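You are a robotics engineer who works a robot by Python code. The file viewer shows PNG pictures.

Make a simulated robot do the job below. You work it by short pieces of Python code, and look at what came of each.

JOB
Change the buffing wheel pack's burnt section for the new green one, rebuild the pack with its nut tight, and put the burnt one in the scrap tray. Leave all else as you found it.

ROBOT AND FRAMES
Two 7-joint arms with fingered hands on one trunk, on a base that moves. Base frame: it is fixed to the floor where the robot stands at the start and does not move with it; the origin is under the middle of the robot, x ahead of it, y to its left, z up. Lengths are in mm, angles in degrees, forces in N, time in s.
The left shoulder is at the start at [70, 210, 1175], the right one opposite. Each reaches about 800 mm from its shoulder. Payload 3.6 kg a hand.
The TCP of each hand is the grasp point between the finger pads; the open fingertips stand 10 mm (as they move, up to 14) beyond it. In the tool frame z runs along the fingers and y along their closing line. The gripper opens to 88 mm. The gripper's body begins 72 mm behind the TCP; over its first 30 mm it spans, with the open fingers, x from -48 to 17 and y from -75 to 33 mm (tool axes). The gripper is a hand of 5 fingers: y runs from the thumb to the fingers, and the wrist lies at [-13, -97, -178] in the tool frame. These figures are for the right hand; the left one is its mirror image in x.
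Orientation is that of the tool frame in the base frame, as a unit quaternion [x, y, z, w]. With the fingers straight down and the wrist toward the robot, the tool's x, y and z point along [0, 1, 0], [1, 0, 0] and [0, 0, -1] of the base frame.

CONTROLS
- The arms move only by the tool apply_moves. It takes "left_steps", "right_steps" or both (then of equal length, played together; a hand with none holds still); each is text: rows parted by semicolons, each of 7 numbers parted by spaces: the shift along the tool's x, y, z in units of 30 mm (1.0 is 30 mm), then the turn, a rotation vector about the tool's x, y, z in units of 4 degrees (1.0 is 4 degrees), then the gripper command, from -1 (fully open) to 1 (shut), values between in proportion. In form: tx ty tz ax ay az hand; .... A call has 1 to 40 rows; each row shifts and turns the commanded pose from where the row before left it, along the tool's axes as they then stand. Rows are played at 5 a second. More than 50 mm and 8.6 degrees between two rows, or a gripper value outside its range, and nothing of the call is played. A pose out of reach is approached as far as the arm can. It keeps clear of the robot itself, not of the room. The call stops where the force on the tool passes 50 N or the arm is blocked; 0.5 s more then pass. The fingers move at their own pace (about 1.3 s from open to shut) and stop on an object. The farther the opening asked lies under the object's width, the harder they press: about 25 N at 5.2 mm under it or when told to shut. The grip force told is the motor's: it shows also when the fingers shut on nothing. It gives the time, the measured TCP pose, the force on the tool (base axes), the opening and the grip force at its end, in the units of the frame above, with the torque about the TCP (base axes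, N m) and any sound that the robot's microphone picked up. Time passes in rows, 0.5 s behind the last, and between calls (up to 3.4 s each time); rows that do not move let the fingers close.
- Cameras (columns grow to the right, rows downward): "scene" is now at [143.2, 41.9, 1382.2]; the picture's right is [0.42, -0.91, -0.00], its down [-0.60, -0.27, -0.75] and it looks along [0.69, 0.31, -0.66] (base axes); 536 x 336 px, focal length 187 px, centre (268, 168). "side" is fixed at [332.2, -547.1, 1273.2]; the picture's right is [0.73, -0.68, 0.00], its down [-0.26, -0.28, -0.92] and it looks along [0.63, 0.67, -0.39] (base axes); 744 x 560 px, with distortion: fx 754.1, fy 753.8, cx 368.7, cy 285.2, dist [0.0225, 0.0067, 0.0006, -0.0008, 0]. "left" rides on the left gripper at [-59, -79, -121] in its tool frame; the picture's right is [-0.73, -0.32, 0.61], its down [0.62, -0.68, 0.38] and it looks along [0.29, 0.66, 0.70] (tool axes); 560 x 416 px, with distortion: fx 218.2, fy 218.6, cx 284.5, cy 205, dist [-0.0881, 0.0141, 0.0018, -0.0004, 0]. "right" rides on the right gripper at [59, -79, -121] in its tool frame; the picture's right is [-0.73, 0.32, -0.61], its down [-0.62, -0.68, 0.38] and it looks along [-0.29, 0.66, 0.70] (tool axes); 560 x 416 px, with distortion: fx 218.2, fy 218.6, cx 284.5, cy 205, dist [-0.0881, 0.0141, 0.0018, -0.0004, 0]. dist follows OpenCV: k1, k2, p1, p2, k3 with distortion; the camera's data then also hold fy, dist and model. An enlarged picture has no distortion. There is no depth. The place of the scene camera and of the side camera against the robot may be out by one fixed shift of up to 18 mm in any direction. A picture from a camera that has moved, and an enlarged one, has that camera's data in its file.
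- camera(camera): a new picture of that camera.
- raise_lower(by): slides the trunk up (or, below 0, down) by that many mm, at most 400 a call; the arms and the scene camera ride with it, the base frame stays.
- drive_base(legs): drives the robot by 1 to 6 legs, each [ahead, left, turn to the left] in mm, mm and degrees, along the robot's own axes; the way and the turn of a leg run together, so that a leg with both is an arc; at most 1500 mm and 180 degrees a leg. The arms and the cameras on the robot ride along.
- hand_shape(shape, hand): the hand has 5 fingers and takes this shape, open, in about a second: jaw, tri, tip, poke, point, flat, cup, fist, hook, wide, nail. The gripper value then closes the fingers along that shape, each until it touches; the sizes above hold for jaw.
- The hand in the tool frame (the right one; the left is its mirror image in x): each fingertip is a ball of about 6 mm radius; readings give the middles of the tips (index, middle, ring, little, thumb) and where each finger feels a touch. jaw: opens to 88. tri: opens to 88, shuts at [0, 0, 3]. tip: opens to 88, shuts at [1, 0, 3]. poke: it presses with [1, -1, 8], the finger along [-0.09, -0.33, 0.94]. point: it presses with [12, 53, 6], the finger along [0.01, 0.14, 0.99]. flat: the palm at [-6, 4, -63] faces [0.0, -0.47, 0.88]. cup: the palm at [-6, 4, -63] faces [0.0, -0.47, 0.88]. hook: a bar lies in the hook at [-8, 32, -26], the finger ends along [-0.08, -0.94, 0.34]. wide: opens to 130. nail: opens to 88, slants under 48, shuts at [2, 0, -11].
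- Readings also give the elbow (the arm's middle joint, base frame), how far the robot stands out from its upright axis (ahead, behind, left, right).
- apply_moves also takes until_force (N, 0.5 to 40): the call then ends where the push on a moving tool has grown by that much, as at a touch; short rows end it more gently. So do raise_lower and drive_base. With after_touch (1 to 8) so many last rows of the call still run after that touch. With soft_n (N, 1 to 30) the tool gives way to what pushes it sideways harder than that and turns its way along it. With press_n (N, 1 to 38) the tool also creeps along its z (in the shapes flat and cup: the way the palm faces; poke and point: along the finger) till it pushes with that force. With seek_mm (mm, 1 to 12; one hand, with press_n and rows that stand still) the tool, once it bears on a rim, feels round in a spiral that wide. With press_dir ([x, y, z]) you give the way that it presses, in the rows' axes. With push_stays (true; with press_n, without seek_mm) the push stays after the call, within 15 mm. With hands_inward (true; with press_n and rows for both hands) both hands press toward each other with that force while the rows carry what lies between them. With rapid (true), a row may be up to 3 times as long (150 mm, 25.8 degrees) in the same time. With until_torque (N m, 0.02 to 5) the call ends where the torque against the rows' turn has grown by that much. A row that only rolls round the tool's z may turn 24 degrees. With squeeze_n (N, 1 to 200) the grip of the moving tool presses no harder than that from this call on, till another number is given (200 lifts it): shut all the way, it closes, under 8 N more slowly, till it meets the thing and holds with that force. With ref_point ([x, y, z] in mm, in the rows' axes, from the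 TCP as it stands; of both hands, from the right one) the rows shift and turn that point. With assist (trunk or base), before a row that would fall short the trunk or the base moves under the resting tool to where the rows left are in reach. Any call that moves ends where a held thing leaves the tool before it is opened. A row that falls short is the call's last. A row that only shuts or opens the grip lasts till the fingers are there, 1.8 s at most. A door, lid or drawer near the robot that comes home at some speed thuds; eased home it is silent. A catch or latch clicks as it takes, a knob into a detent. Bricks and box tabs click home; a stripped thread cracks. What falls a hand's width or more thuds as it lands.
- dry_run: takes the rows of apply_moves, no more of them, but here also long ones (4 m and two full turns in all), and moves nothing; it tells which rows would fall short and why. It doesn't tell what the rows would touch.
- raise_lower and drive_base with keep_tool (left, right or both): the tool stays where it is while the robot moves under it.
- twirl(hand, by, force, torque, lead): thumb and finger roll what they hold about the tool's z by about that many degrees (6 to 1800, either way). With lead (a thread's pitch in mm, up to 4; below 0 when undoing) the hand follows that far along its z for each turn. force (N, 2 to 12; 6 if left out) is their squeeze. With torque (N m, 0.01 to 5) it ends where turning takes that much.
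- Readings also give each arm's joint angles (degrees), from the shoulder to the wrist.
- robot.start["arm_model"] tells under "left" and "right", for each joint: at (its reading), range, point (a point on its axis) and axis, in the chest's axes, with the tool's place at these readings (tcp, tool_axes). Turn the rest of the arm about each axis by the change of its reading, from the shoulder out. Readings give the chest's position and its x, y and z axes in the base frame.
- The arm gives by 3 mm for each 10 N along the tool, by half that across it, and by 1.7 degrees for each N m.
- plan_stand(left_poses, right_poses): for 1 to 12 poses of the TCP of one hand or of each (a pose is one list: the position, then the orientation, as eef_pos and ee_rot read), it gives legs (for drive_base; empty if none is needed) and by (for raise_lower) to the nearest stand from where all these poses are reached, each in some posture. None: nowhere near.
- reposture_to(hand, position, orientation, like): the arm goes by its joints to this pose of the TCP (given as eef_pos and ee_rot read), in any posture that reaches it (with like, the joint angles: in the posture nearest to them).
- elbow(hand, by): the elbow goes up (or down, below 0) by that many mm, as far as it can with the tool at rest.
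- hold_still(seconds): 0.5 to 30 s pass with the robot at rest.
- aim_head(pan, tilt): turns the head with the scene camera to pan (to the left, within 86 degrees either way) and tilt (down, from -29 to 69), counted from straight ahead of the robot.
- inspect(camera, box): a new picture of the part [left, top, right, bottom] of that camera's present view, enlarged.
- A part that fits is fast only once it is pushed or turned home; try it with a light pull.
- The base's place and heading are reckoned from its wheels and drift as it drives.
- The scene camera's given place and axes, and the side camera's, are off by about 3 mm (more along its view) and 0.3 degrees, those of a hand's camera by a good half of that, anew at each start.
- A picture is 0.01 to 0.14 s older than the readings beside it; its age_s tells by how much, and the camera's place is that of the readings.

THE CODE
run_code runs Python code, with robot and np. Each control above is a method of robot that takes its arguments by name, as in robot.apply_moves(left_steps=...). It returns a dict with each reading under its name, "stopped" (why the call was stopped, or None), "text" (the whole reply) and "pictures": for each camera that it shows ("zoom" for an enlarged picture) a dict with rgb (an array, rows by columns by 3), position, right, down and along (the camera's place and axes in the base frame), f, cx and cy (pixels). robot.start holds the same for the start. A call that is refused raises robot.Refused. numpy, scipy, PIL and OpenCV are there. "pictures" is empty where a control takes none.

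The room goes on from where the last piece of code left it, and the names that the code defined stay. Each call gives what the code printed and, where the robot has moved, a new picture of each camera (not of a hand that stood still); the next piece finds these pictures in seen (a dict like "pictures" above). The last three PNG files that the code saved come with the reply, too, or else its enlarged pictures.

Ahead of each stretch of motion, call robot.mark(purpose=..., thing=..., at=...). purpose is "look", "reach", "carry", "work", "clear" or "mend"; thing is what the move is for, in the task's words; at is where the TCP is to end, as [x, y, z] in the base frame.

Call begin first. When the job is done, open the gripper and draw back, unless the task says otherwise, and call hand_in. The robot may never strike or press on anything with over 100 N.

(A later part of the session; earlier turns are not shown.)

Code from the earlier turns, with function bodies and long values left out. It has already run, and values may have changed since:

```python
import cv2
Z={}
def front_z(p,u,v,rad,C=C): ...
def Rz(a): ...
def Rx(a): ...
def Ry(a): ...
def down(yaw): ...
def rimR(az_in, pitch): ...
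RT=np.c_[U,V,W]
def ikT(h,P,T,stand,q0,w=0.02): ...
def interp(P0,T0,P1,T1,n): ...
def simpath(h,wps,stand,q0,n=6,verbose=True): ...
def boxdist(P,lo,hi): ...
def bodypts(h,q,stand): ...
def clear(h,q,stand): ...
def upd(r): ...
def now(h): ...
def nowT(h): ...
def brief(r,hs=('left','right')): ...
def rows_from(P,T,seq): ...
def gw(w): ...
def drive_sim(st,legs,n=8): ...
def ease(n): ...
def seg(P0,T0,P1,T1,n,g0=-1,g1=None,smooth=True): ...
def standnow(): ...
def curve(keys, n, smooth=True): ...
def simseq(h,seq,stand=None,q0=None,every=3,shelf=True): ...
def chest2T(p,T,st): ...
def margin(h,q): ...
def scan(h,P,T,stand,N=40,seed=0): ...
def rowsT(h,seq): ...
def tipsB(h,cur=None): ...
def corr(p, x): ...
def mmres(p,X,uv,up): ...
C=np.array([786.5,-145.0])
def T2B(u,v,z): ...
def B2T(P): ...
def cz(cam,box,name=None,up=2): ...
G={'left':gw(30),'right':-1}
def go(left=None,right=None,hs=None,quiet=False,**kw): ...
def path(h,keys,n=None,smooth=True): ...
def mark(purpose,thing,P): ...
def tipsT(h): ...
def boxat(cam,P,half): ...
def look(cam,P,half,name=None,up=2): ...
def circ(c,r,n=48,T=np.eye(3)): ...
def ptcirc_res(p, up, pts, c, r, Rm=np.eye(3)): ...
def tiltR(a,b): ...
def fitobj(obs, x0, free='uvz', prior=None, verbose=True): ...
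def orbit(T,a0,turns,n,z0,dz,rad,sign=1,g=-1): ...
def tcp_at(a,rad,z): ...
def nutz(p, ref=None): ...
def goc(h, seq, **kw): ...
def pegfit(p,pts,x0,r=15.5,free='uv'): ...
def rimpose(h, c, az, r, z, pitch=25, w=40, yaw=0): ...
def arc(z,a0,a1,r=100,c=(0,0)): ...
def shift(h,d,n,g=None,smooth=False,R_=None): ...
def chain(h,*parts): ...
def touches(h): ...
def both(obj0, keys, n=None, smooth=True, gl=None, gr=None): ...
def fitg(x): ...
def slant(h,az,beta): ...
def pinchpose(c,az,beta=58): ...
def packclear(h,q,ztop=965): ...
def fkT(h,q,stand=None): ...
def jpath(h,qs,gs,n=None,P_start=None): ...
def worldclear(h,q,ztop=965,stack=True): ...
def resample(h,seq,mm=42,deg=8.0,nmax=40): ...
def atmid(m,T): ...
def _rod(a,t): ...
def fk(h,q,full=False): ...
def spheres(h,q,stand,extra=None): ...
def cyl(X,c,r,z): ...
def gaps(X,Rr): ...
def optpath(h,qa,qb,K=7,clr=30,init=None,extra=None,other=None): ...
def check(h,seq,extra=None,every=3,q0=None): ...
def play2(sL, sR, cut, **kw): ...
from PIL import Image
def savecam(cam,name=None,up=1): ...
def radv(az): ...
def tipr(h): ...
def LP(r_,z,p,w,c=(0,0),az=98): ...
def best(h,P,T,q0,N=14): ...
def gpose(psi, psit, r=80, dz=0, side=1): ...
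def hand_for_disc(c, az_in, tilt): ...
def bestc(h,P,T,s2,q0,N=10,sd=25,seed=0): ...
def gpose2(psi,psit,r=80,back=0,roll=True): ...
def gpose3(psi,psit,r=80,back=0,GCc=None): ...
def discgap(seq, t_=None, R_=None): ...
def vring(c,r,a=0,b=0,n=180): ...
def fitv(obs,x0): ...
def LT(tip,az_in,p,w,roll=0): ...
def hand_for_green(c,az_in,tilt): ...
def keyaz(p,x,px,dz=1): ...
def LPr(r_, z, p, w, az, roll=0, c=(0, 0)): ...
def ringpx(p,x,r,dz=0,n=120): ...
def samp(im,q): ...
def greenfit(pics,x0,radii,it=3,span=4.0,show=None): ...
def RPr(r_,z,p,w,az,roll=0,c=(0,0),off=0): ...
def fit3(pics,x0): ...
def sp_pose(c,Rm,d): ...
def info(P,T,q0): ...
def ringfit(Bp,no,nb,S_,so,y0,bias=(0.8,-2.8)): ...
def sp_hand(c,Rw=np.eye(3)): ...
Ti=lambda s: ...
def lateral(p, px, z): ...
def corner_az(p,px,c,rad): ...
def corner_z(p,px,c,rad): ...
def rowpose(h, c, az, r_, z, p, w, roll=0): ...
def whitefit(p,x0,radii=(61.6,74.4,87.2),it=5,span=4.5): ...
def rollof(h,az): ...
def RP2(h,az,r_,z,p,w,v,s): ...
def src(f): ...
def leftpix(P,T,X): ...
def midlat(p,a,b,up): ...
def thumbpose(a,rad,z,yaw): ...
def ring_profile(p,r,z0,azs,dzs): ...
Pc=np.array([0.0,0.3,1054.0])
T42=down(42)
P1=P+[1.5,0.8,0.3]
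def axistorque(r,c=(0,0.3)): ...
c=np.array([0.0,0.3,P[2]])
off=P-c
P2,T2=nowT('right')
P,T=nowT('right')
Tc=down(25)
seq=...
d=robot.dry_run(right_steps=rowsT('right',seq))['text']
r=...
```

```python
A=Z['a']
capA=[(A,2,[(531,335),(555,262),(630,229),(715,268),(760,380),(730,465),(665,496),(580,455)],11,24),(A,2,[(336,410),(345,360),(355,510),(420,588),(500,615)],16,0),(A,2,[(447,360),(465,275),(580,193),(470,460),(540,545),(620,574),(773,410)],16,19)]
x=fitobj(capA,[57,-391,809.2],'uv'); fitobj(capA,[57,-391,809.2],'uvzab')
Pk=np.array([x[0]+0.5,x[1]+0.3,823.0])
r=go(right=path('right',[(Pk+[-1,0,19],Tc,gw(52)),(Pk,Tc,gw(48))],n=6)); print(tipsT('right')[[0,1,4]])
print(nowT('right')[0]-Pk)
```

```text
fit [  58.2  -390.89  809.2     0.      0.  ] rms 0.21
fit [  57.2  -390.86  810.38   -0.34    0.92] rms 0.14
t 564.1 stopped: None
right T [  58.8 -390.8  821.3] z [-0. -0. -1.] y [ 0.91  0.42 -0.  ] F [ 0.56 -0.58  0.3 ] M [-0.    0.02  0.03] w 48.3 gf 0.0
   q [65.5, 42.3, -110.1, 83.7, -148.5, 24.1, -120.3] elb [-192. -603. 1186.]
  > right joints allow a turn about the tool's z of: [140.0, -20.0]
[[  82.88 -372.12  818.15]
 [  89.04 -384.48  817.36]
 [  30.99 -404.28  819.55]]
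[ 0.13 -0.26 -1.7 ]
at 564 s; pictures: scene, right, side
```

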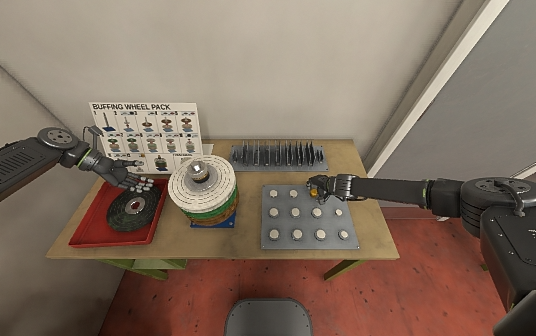

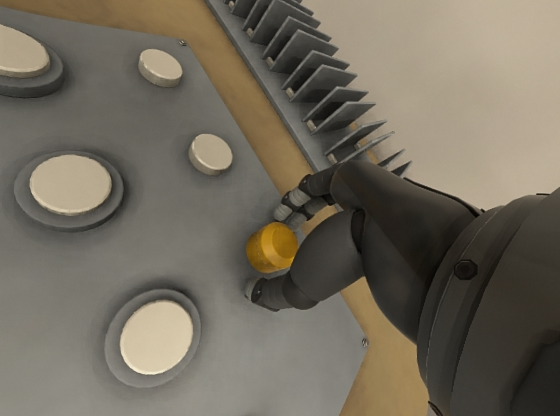

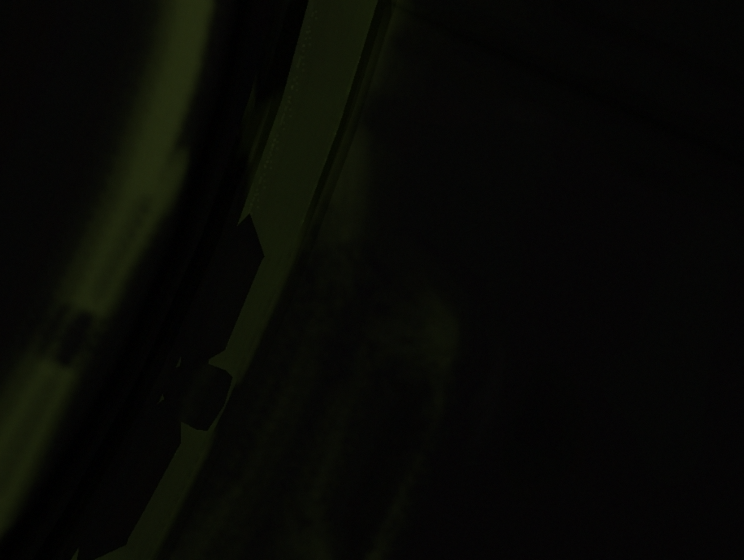

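```python
P,T=nowT('right'); P1=P+[0,0,1.0]
r=go(right=[(P1,T,gw(42)),(P1,T,1.0)],squeeze_n=18); print(r['right_fingertips'],r.get('right_touch'))
P,T=nowT('right'); CG=(P.copy(),T.copy())
seq=path('right',[(P+[0,0,22],Tc,1),([45,-310,975],Tc,1),([6,-90,1102],Tc,1),([0.5,-8,1107],Tc,1),([0.5,0.3,1102],Tc,1)],n=22)
check('right',seq,extra=np.array([[0,0,0,18]]),every=3)
print(robot.dry_run(right_steps=rowsT('right',seq))['text'])
Z['a']=look('right',[58,-391,822],42,'a.png')
```

```text
t 567.8 stopped: None
right T [  58.7 -392.5  822.4] z [ 0. -0. -1.] y [ 0.91  0.42 -0.  ] F [0.1  0.02 0.1 ] M [-0.    0.01  0.02] w 26.8 gf 12.2
   q [65.6, 42.4, -110.1, 83.9, -148.5, 24.2, -120.4] elb [-193. -604. 1184.]
  > right_touch: [[5.7, 15.4, 3.0], [-4.7, 13.8, 2.2], -, -, [0.1, -15.9, 1.7]]
  > right joints allow a turn about the tool's z of: [140.0, -20.0]
[[6.2, 19.4, 1.8], [-8.2, 18.3, 3.6], [-20.5, -6.6, -49.1], [-30.1, -7.0, -53.6], [-0.1, -20.0, 1.5]] [[5.7, 15.4, 3.0], [-4.7, 13.8, 2.2], None, None, [0.1, -15.9, 1.7]]
2 [  58. -390.  863.] e 0.0 q [  72.   45. -112.   90. -143.   27. -123.] dq 3 gap 9 (2, 22)
5 [  51. -346.  937.] e 0.0 q [  80.   46. -110.  103. -138.   39. -121.] dq 4 gap 84 (2, 22)
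8 [  41. -288.  995.] e 0.0 q [  86.   40. -107.  109. -134.   50. -117.] dq 3 gap 142 (2, 22)
11 [  27. -221. 1048.] e 0.0 q [  90.   31. -103.  111. -129.   60. -112.] dq 3 gap 104 (0, 13)
14 [  13. -145. 1088.] e 0.0 q [  94.   18.  -99.  106. -124.   67. -107.] dq 4 gap 68 (0, 22)
17 [   4.  -65. 1104.] e 0.0 q [  94.    4.  -97.   95. -122.   70. -106.] dq 5 gap 34 (1, 22)
20 [   0.   -3. 1104.] e 0.0 q [  94.   -8.  -96.   83. -121.   70. -107.] dq 2 gap 6 (1, 22)
21 [   0.    0. 1102.] e 0.0 q [  93.   -8.  -96.   82. -121.   70. -107.] dq 0 gap 4 (1, 22)
every row is in reach
right fingertips at the last pose, as now bent (base frame): [[803.0, -133.0, 1101.0], [805.0, -148.0, 1101.0], [788.0, -167.0, 1159.0], [788.0, -177.0, 1163.0], [768.0, -149.0, 1102.0]]
at 570 s; pictures: scene, right, side, a.png
```

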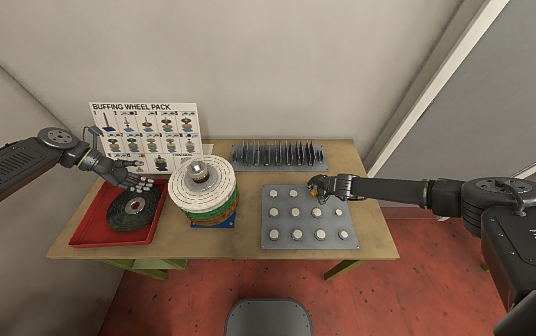

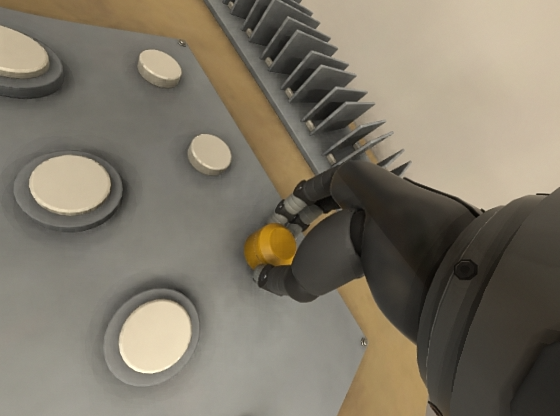

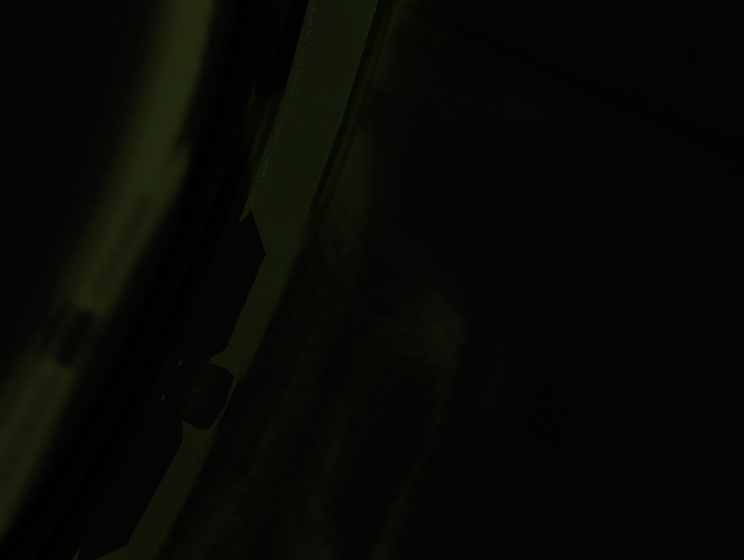

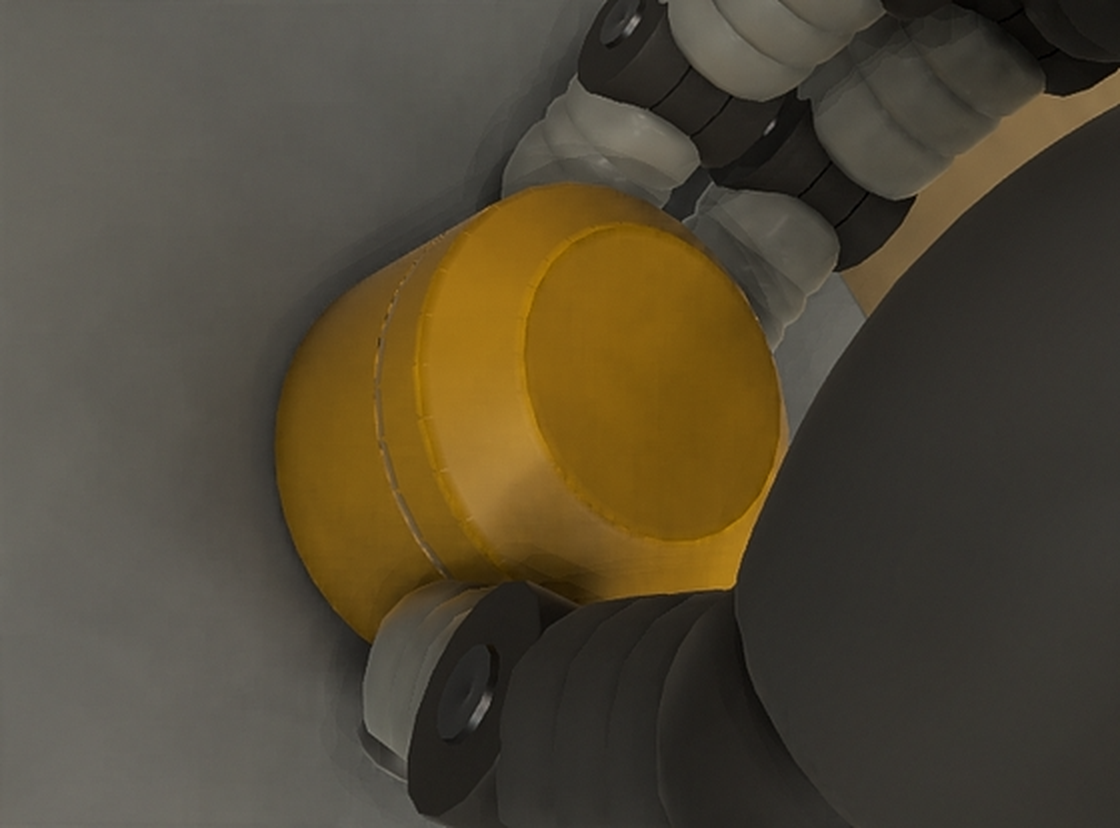

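```python
mark('carry','yellow cap onto the spindle tip',[0.5,0.3,1079])
seq=path('right',[(P+[0,0,22],Tc,1),([45,-310,975],Tc,1),([6,-90,1104],Tc,1),([0.5,-8,1109],Tc,1),([0.5,0.3,1103],Tc,1)],n=23)
r=go(right=seq); print(r['right_fingertips'],r.get('right_touch'))
Z['a']=look('right',[0,0,1098],42,'a.png'); Z['b']=look('left',[0,0,1085],40,'b.png'); Z['c']=cz('side',[385,160,490,270],'c.png',1.5)
```

```text
t 574.9 stopped: None
right T [   0.7    1.  1105.8] z [-0.  0. -1.] y [0.91 0.42 0.  ] F [-0.36  1.04 -0.4 ] M [-0.02 -0.04 -0.02] w 21.8 gf 17.5
   q [95.8, -7.9, -96.8, 82.9, -119.1, 69.4, -106.0] elb [-116. -348. 1318.]
  > right_touch: [[7.0, 15.1, 2.4], [-5.3, 15.4, 4.5], -, -, [0.2, -15.2, 2.8]]
  > right joints allow a turn about the tool's z of: [30.0, -40.0]
[[8.2, 18.9, 3.8], [-7.1, 17.0, 3.6], [-20.6, -4.5, -55.0], [-30.5, -3.8, -58.8], [0.0, -19.5, 1.3]] [[7.0, 15.1, 2.4], [-5.3, 15.4, 4.5], None, None, [0.2, -15.2, 2.8]]
at 576 s; pictures: scene, right, side, a.png, b.png, c.png
```

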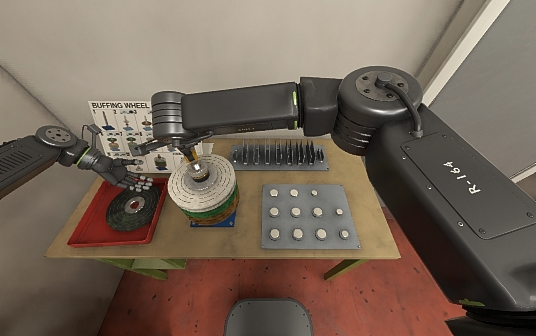

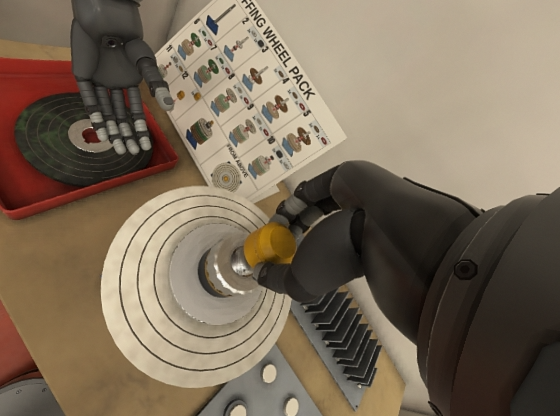

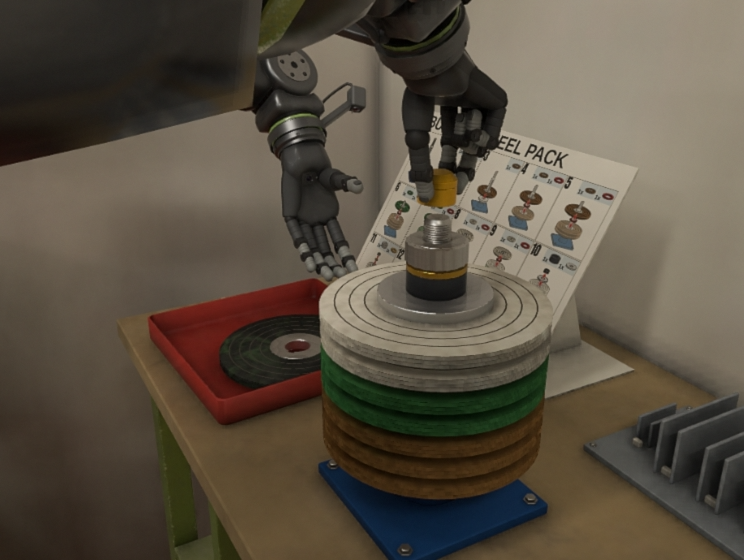

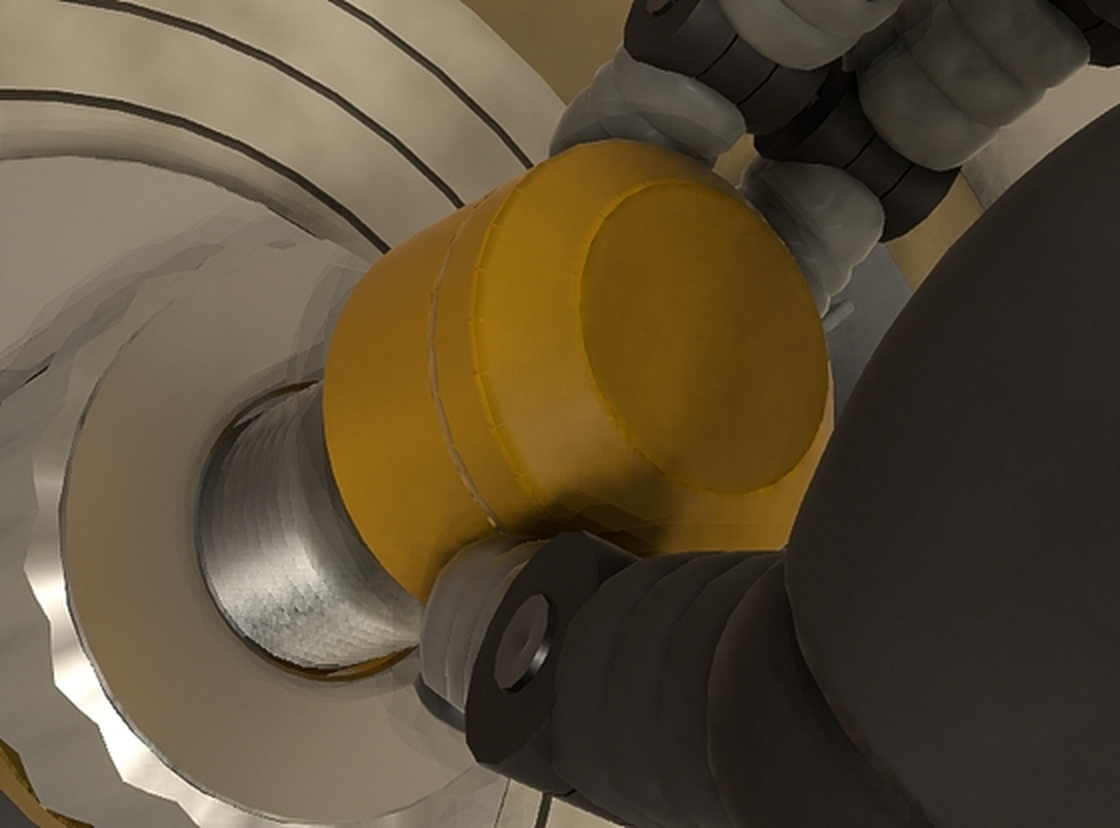

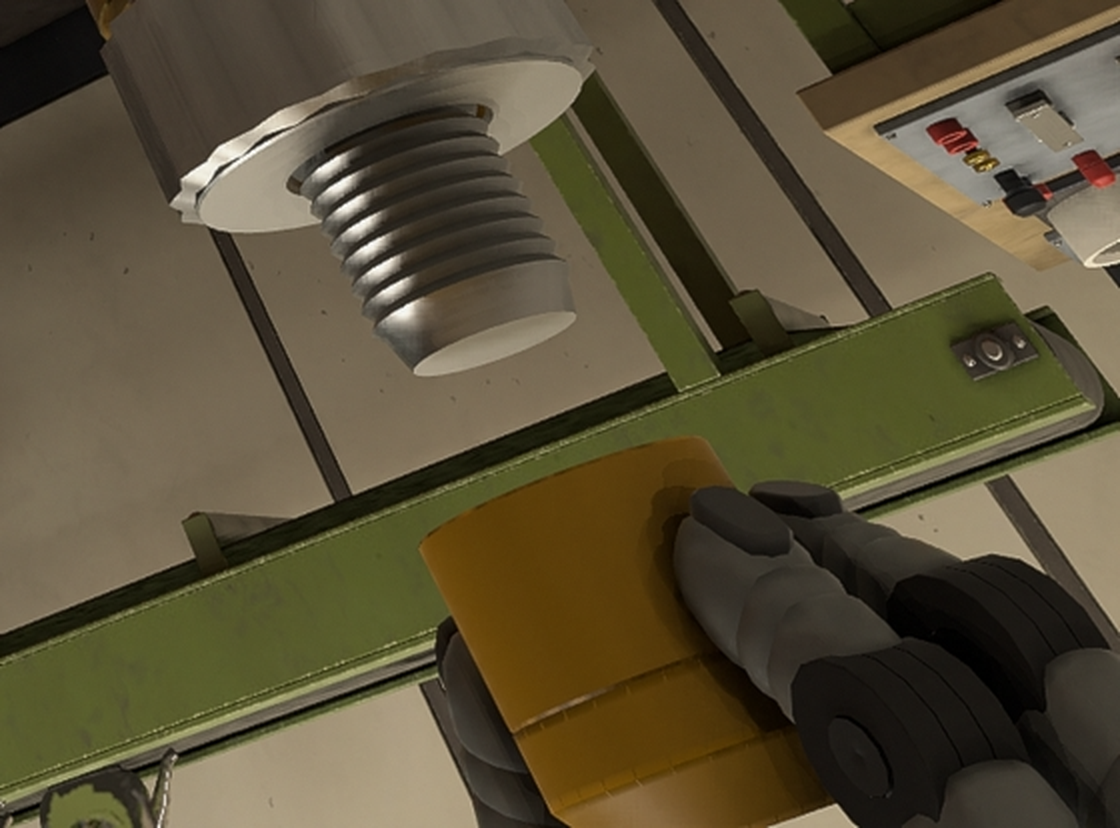

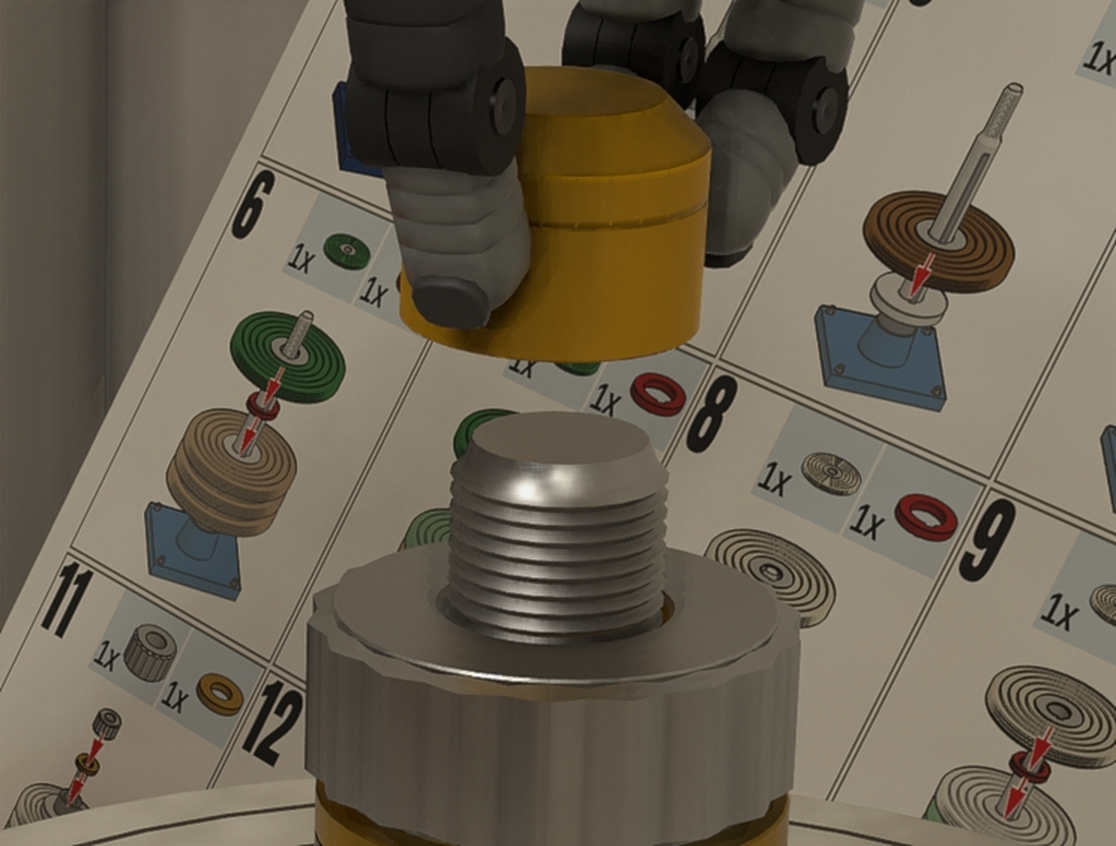

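```python
A,B,Cc=Z['a'],Z['b'],Z['c']
print('side cap bottom',midlat(Cc,(400,318),(699,327),1.5),'spindle',midlat(Cc,(450,490),(668,490),1.5), 'cap right edge top',midlat(Cc,(400,318),(711,160),1.5))
print('left cap bottom',midlat(B,(420,547),(704,438),2),'spindle',midlat(B,(372,335),(568,262),2),'left edge top',midlat(B,(550,808),(704,438),2))
capA=[(A,2,[(581,300),(597,232),(680,182),(770,225),(829,370),(800,460),(735,493),(630,440)],11,24),(A,2,[(324,390),(333,330),(340,490),(400,585)],16,0),(A,2,[(473,320),(490,235),(610,141),(490,410),(530,490)],16,19)]
fitobj(capA,[0,1,1092.7],'uv'); fitobj(capA,[0,1,1092.7],'uvab')
print('cap bottom z',front_z(Cc,560/1.5,361/1.5,16,C),'tip',front_z(Cc,560/1.5,463/1.5,9.5,C))
```

```text
side cap bottom (array([ 0.82, -0.57]), np.float64(-2.19), np.float64(31.8)) spindle (array([ 0.82, -0.57]), np.float64(-0.55), np.float64(23.5)) cap right edge top (array([ 0.82, -0.57]), np.float64(-1.94), np.float64(32.3))
left cap bottom (array([-0.97,  0.25]), np.float64(1.8), np.float64(31.8)) spindle (array([-0.97,  0.25]), np.float64(0.43), np.float64(23.3)) left edge top (array([-0.97,  0.25]), np.float64(1.64), np.float64(31.5))
fit [  -0.21    0.81 1092.7     0.      0.  ] rms 0.4
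fit [  -1.24    1.23 1092.7     1.18    2.93] rms 0.11
cap bottom z 1092.0589682001778 tip 1078.8595953656866
at 576 s; pictures: none, as the robot has not moved
```

```python
mark('work','press the yellow cap on',[1.3,-0.4,1078.5])
P,T=nowT('right'); T1=Ry(-1.5)@T; Q=np.r_[P[:2]+[0.7,-1.4],0]
seq=seg(P,T,Q+[0,0,1097],T1,3,1,smooth=False)+seg(Q+[0,0,1097],T1,Q+[0,0,1074],T1,10,1,smooth=False)
r=go(right=seq,until_force=14); print(r['right_fingertips'],r.get('right_touch'))
Z['b']=look('left',[0,0,1075],40,'b.png'); Z['c']=cz('side',[385,160,490,270],'c.png',1.5)
print([k for k in Z])
```

```text
t 579.2 stopped: None
right T [   1.    -1.6 1077.2] z [ 0.02  0.01 -1.  ] y [0.91 0.42 0.02] F [-0.05 -0.22  8.9 ] M [-0.   -0.03  0.  ] w 21.8 gf 18.0
   q [90.2, -7.7, -96.9, 83.2, -126.3, 70.0, -105.2] elb [-110. -343. 1291.]
  > right_touch: [[6.1, 15.8, 3.2], [-6.2, 13.2, 3.6], -, -, [-0.1, -15.1, 2.5]]
  > right joints allow a turn about the tool's z of: [30.0, -40.0]
  > heard: snap
[[6.3, 18.1, 3.4], [-8.1, 18.1, 3.7], [-20.6, -4.5, -55.0], [-30.5, -3.8, -58.8], [0.0, -19.5, 1.3]] [[6.1, 15.8, 3.2], [-6.2, 13.2, 3.6], None, None, [-0.1, -15.1, 2.5]]
['side_top', 'scene_top', 'right_top', 'side_f', 'scene_f', 'side_base', 'tray', 'side_rack', 'left_tray', 'sc_stand', 'r_cap', 'l_cap', 'sd_L', 'sd_R', 'sc_pack', 'r_stand', 'r_green', 'sc_rack', 'sc_pegs', 'l_stand', 't', 'a', 'b', 'm', 'r_green2', 'r_pegs', 'n0', 'n1', 'n2', 'n3', 'n4', 'l', 'n5', 'n6', 'n7', 'r', 'n8', 'n9', 'sh', 's0', 's1', 'k_r', 'k_sc', 'k_l', 'c', 'g', 'sl_done', 'm0', 'm1', 'm2', 'm3', 'm4', 'r4', 'l4', 'm5', 'r5', 'l5', 'm6', 'r6', 'm7', 'r7', 'l7', 'm8', 'm9', 'l9']
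at 580 s; pictures: scene, right, side, b.png, c.png
```

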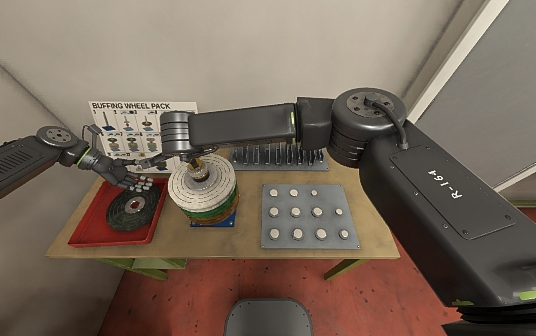

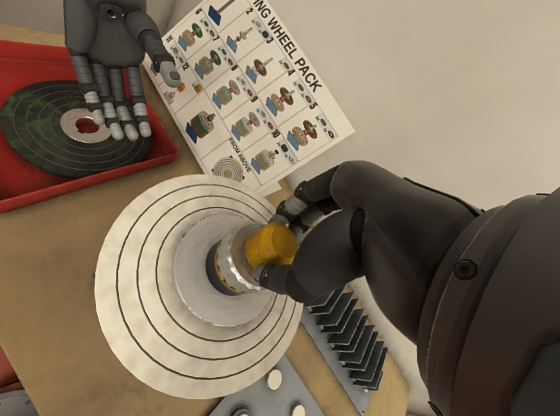

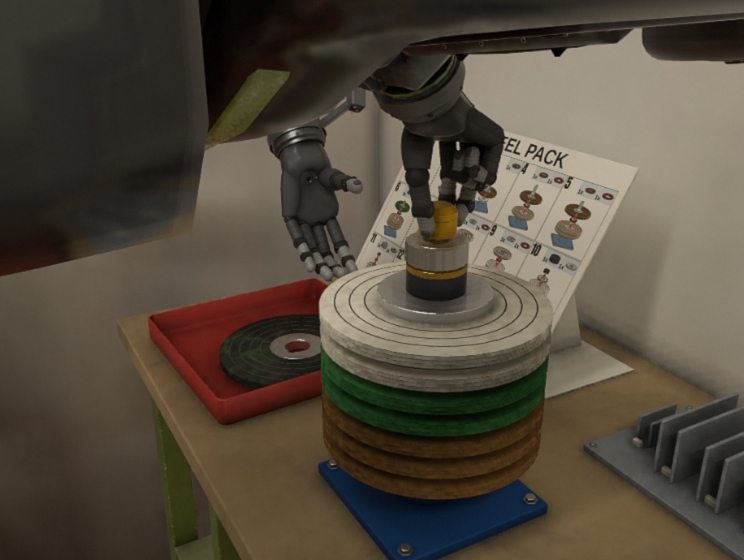

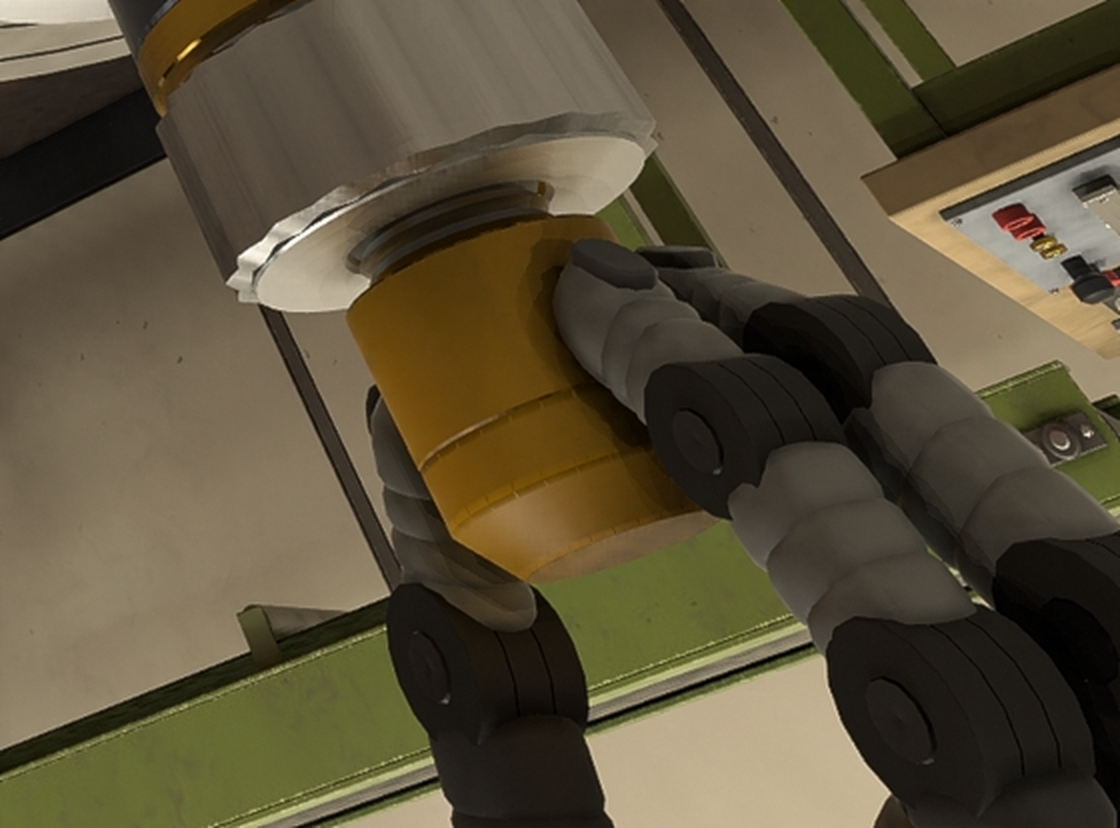

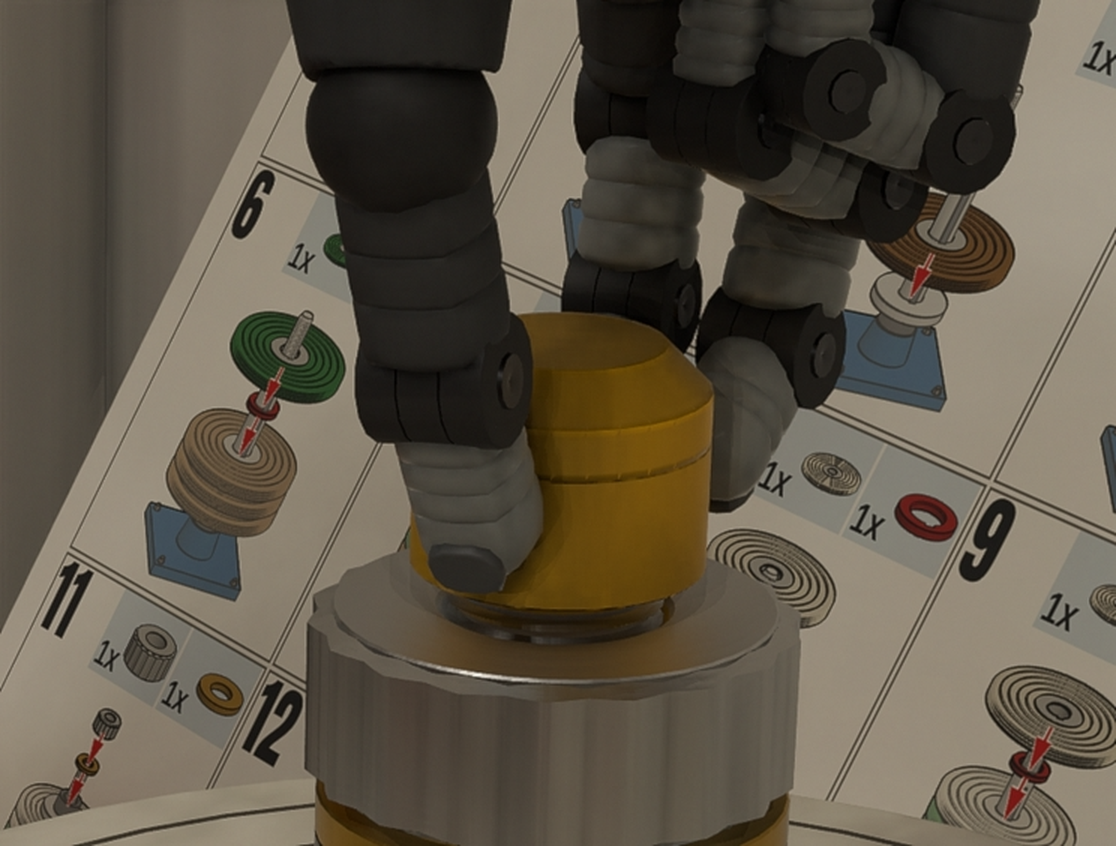

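```python
P,T=nowT('right'); G0=G['right']; G['right']=gw(60)
sR=[(P,T,gw(60))]+path('right',[(P+[0,0,30],T,gw(72)),([-15,-70,1135],down(25),-1),([-70,-210,1130],down(25),-1)],n=12)
G['right']=G0
for PL,TL in [((-10,215,1090),rimR(-88,25)),((0,220,1080),rimR(-90,22)),((-30,210,1100),rimR(-82,30))]:
    sL=path('left',[(PL,TL,-1)],n=len(sR)); print(PL); q=check('left',sL,every=6)
    X,Rr,_,_=spheres('left',q,standnow()); print('gaps by thing',np.round(gaps(X,Rr).min(1)))
check('right',sR,every=4)
```

```text
(-10, 215, 1090)
5 [   1.  191. 1049.] e 0.0 q [ 77.  72. -91.  70. 126. -80.  81.] dq 3 gap 93 (0, 13)
11 [ -10.  214. 1089.] e 0.0 q [ 104.   76. -116.   75.  125.  -80.   85.] dq 3 gap 82 (6, 4)
12 [ -10.  215. 1090.] e 0.0 q [ 105.   76. -117.   75.  125.  -80.   85.] dq 1 gap 81 (6, 4)
gaps by thing [127. 175. 207. 385. 308. 190.  82.  89.]
(0, 220, 1080)
5 [   6.  194. 1045.] e 0.0 q [ 81.  70. -98.  66. 131. -80.  77.] dq 3 gap 95 (0, 13)
11 [   0.  219. 1079.] e 0.0 q [ 104.   71. -123.   67.  134.  -80.   76.] dq 2 gap 106 (6, 4)
12 [   0.  220. 1080.] e 0.0 q [ 105.   71. -123.   67.  134.  -80.   76.] dq 0 gap 105 (6, 4)
gaps by thing [127. 179. 196. 378. 295. 174. 106. 113.]
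(-30, 210, 1100)
5 [  -8.  189. 1054.] e 0.0 q [ 71.  76. -82.  76. 121. -79.  88.] dq 2 gap 80 (6, 4)
11 [ -29.  209. 1099.] e 0.0 q [ 103.   83. -109.   88.  115.  -80.   99.] dq 6 gap 45 (6, 4)
12 [ -30.  210. 1100.] e 0.0 q [ 105.   83. -111.   88.  115.  -80.   99.] dq 2 gap 44 (6, 4)
gaps by thing [131. 171. 219. 401. 335. 221.  44.  54.]
3 [   0.   -5. 1114.] e 0.0 q [  93.   -7.  -94.   84. -123.   72. -107.] dq 1 gap 30 (1, 13)
7 [ -30. -117. 1135.] e 0.0 q [  96.   14.  -92.  111. -121.   77. -103.] dq 6 gap 84 (1, 13)
11 [ -68. -206. 1130.] e 0.0 q [  96.   31.  -93.  130. -122.   78. -101.] dq 2 gap 133 (0, 13)
12 [ -70. -210. 1130.] e 0.0 q [  96.   32.  -93.  131. -122.   78. -101.] dq 0 gap 135 (0, 13)
at 580 s; pictures: none, as the robot has not moved
```

```python
sL=path('left',[((0,218,1075),rimR(-90,23),-1)],n=len(sR))
d=robot.dry_run(left_steps=rowsT('left',sL),right_steps=rowsT('right',sR))['text']; print(d)
if d.startswith('every row'):
    mark('clear','yellow cap and the finished pack',sR[-1][0])
    r=go(left=sL,right=sR,squeeze_n=200)
    Z['fin_top']=cz('side',[385,180,490,310],'a.png',1.5)
    Z['fin_sc']=look('scene',[0,0,960],70,'b.png')
    Z['fin_l']=look('left',[0,0,990],110,'c.png')
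```

```text
every row is in reach
left fingertips at the last pose, as now bent (base frame): [[847.0, 83.0, 1028.0], [833.0, 85.0, 1027.0], [820.0, 91.0, 1027.0], [811.0, 108.0, 1036.0], [833.0, 47.0, 1121.0]]
right fingertips at the last pose, as now bent (base frame): [[684.0, -321.0, 1124.0], [686.0, -336.0, 1124.0], [668.0, -353.0, 1182.0], [670.0, -363.0, 1186.0], [649.0, -335.0, 1125.0]]
t 586.4 stopped: None
left T [  -0.3  219.1 1072.9] z [-0.   -0.92 -0.39] y [-0.    0.39 -0.92] F [-0.61 -0.05  0.4 ] M [-0.01  0.05  0.  ] w 80.6 gf 0.0
   q [92.5, 72.7, -106.5, 68.4, 126.2, -81.6, 79.1] elb [-296.  292. 1297.]
right T [ -70.  -207.7 1128.4] z [ 0. -0. -1.] y [0.91 0.42 0.  ] F [0.17 0.56 0.1 ] M [ 0.    0.02 -0.01] w 87.1 gf 0.0
   q [109.1, 29.8, -106.7, 131.4, -120.7, 67.3, -93.6] elb [-144. -543. 1383.]
  > left joints allow a turn about the tool's z of: [70.0, 0.0]
  > right joints allow a turn about the tool's z of: [110.0, -50.0]
at 588 s; pictures: scene, right, left, side, a.png, b.png, c.png
```

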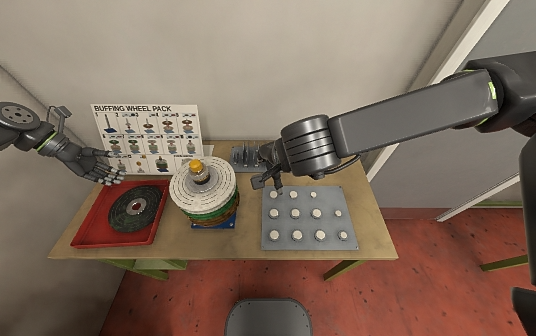

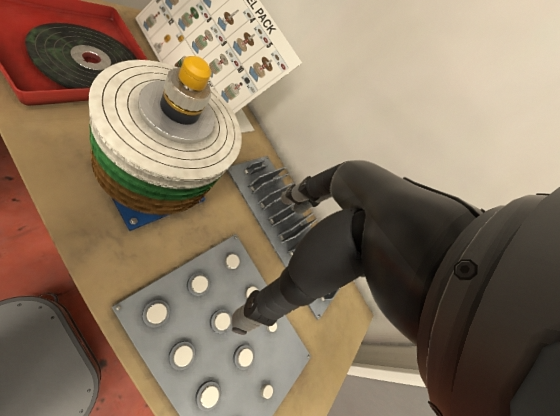

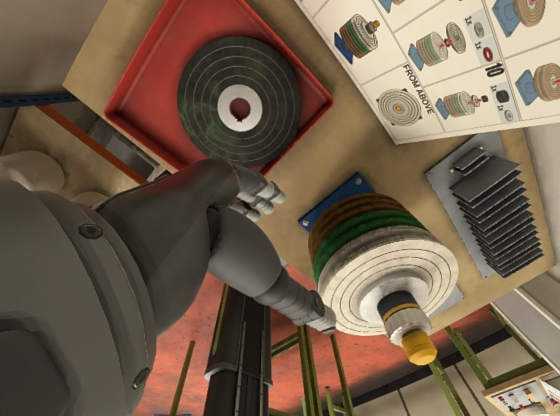

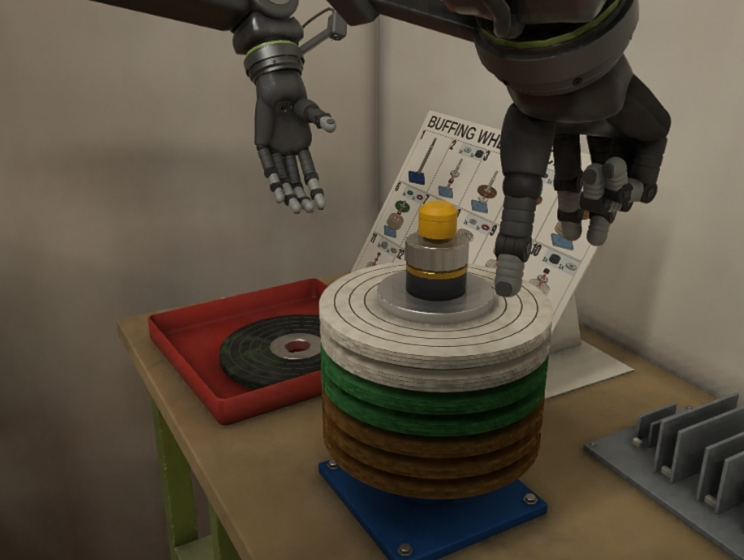

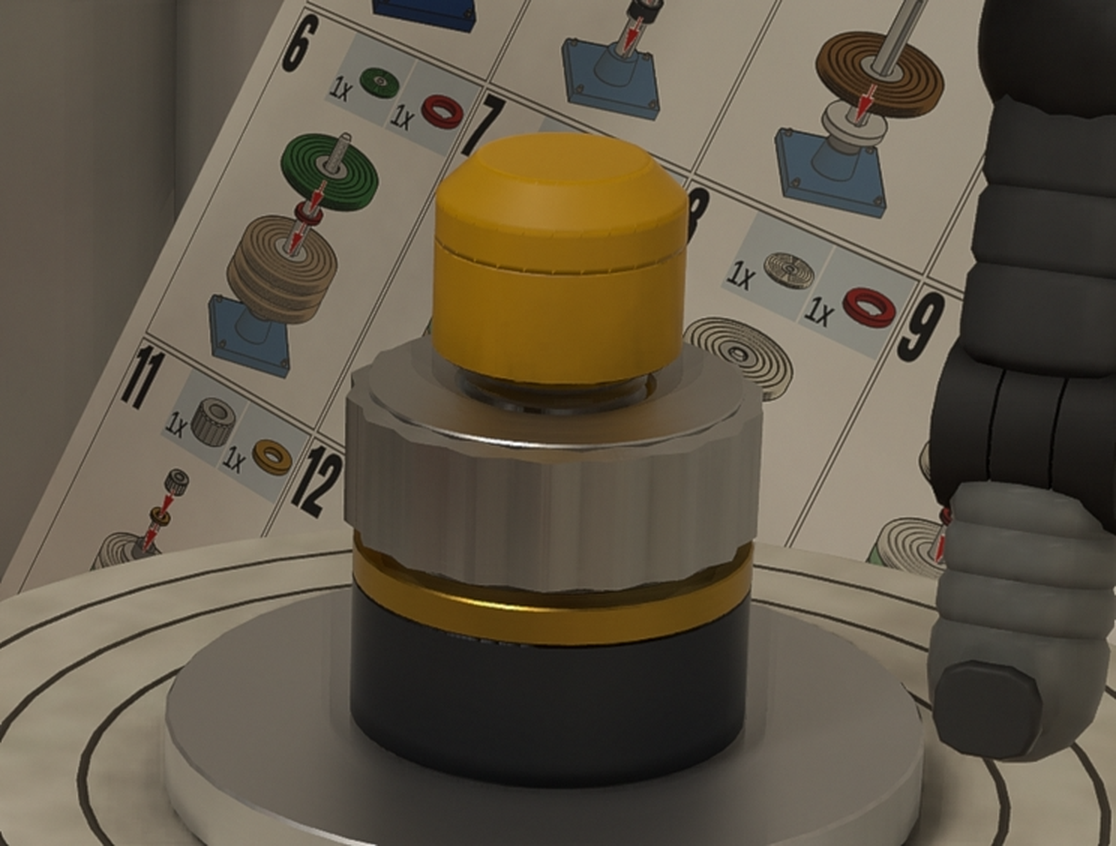

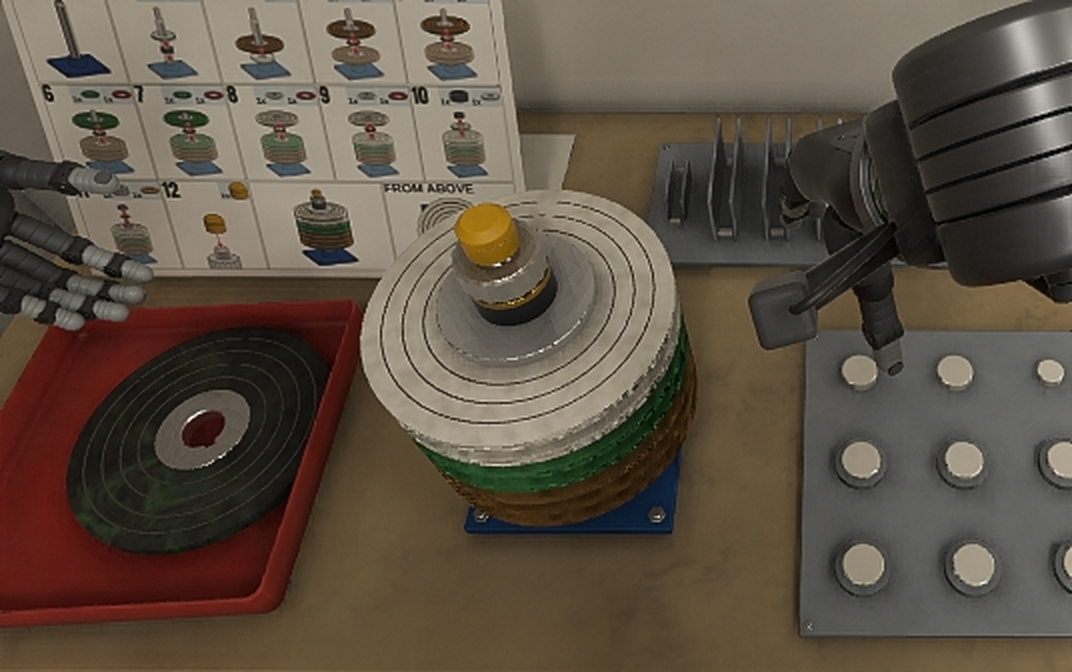

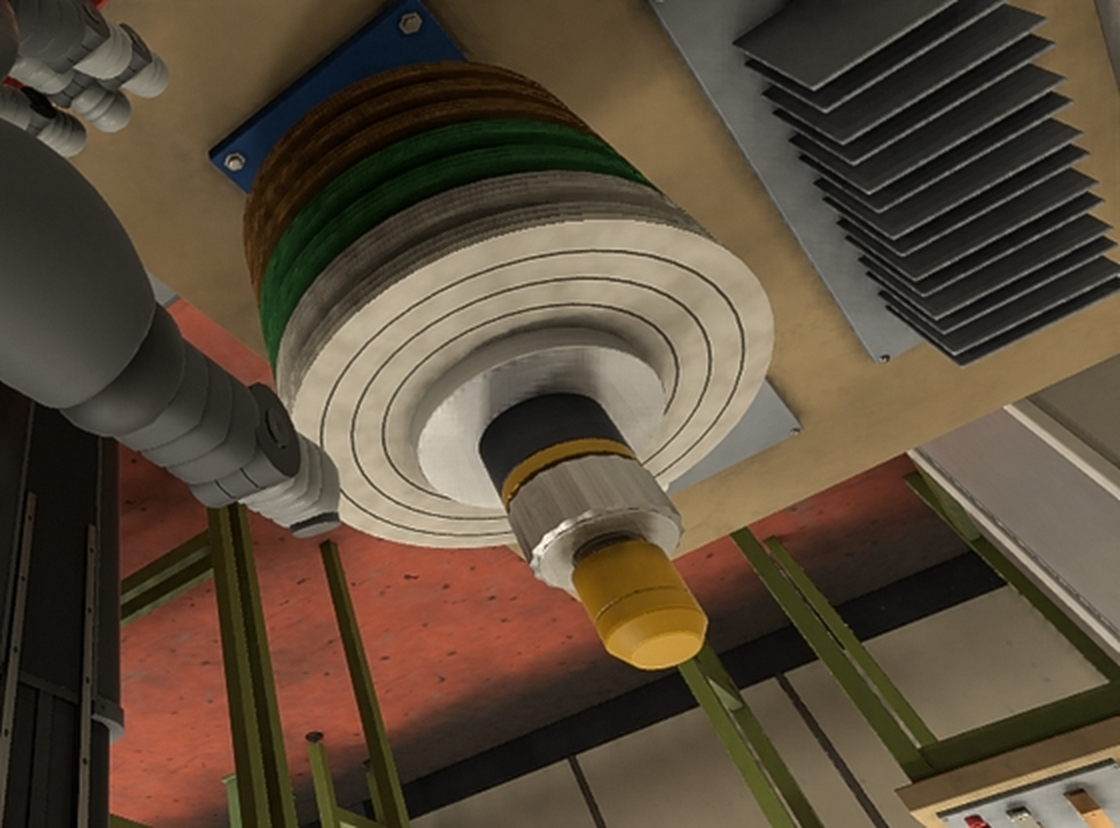

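```python
s0=robot.start['pictures']['side']['rgb']; s1=robot.camera(camera='side')['pictures']['side']['rgb']
Image.fromarray(np.hstack([s0,s1])).save('a.png')
a=cv2.resize(s0[185:520,300:570],None,fx=2.8,fy=2.8,interpolation=cv2.INTER_CUBIC); b=cv2.resize(s1[185:520,300:570],None,fx=2.8,fy=2.8,interpolation=cv2.INTER_CUBIC)
Image.fromarray(np.hstack([a,b])).save('b.png')
for im in (s0,s1):
    f=im[190:245,425:450].astype(float); y=((f[...,0]-f[...,2])>70).mean(1); rows=np.where(y>0.5)[0]; print('cap rows',rows.min()+190,rows.max()+190,round(y.sum(),1))
Z['fin_tray']=look('left',[-20,240,815],130,'c.png')
```

```text
cap rows 201 238 38.4
cap rows 201 238 37.8
at 591 s; pictures: a.png, b.png, c.png
```

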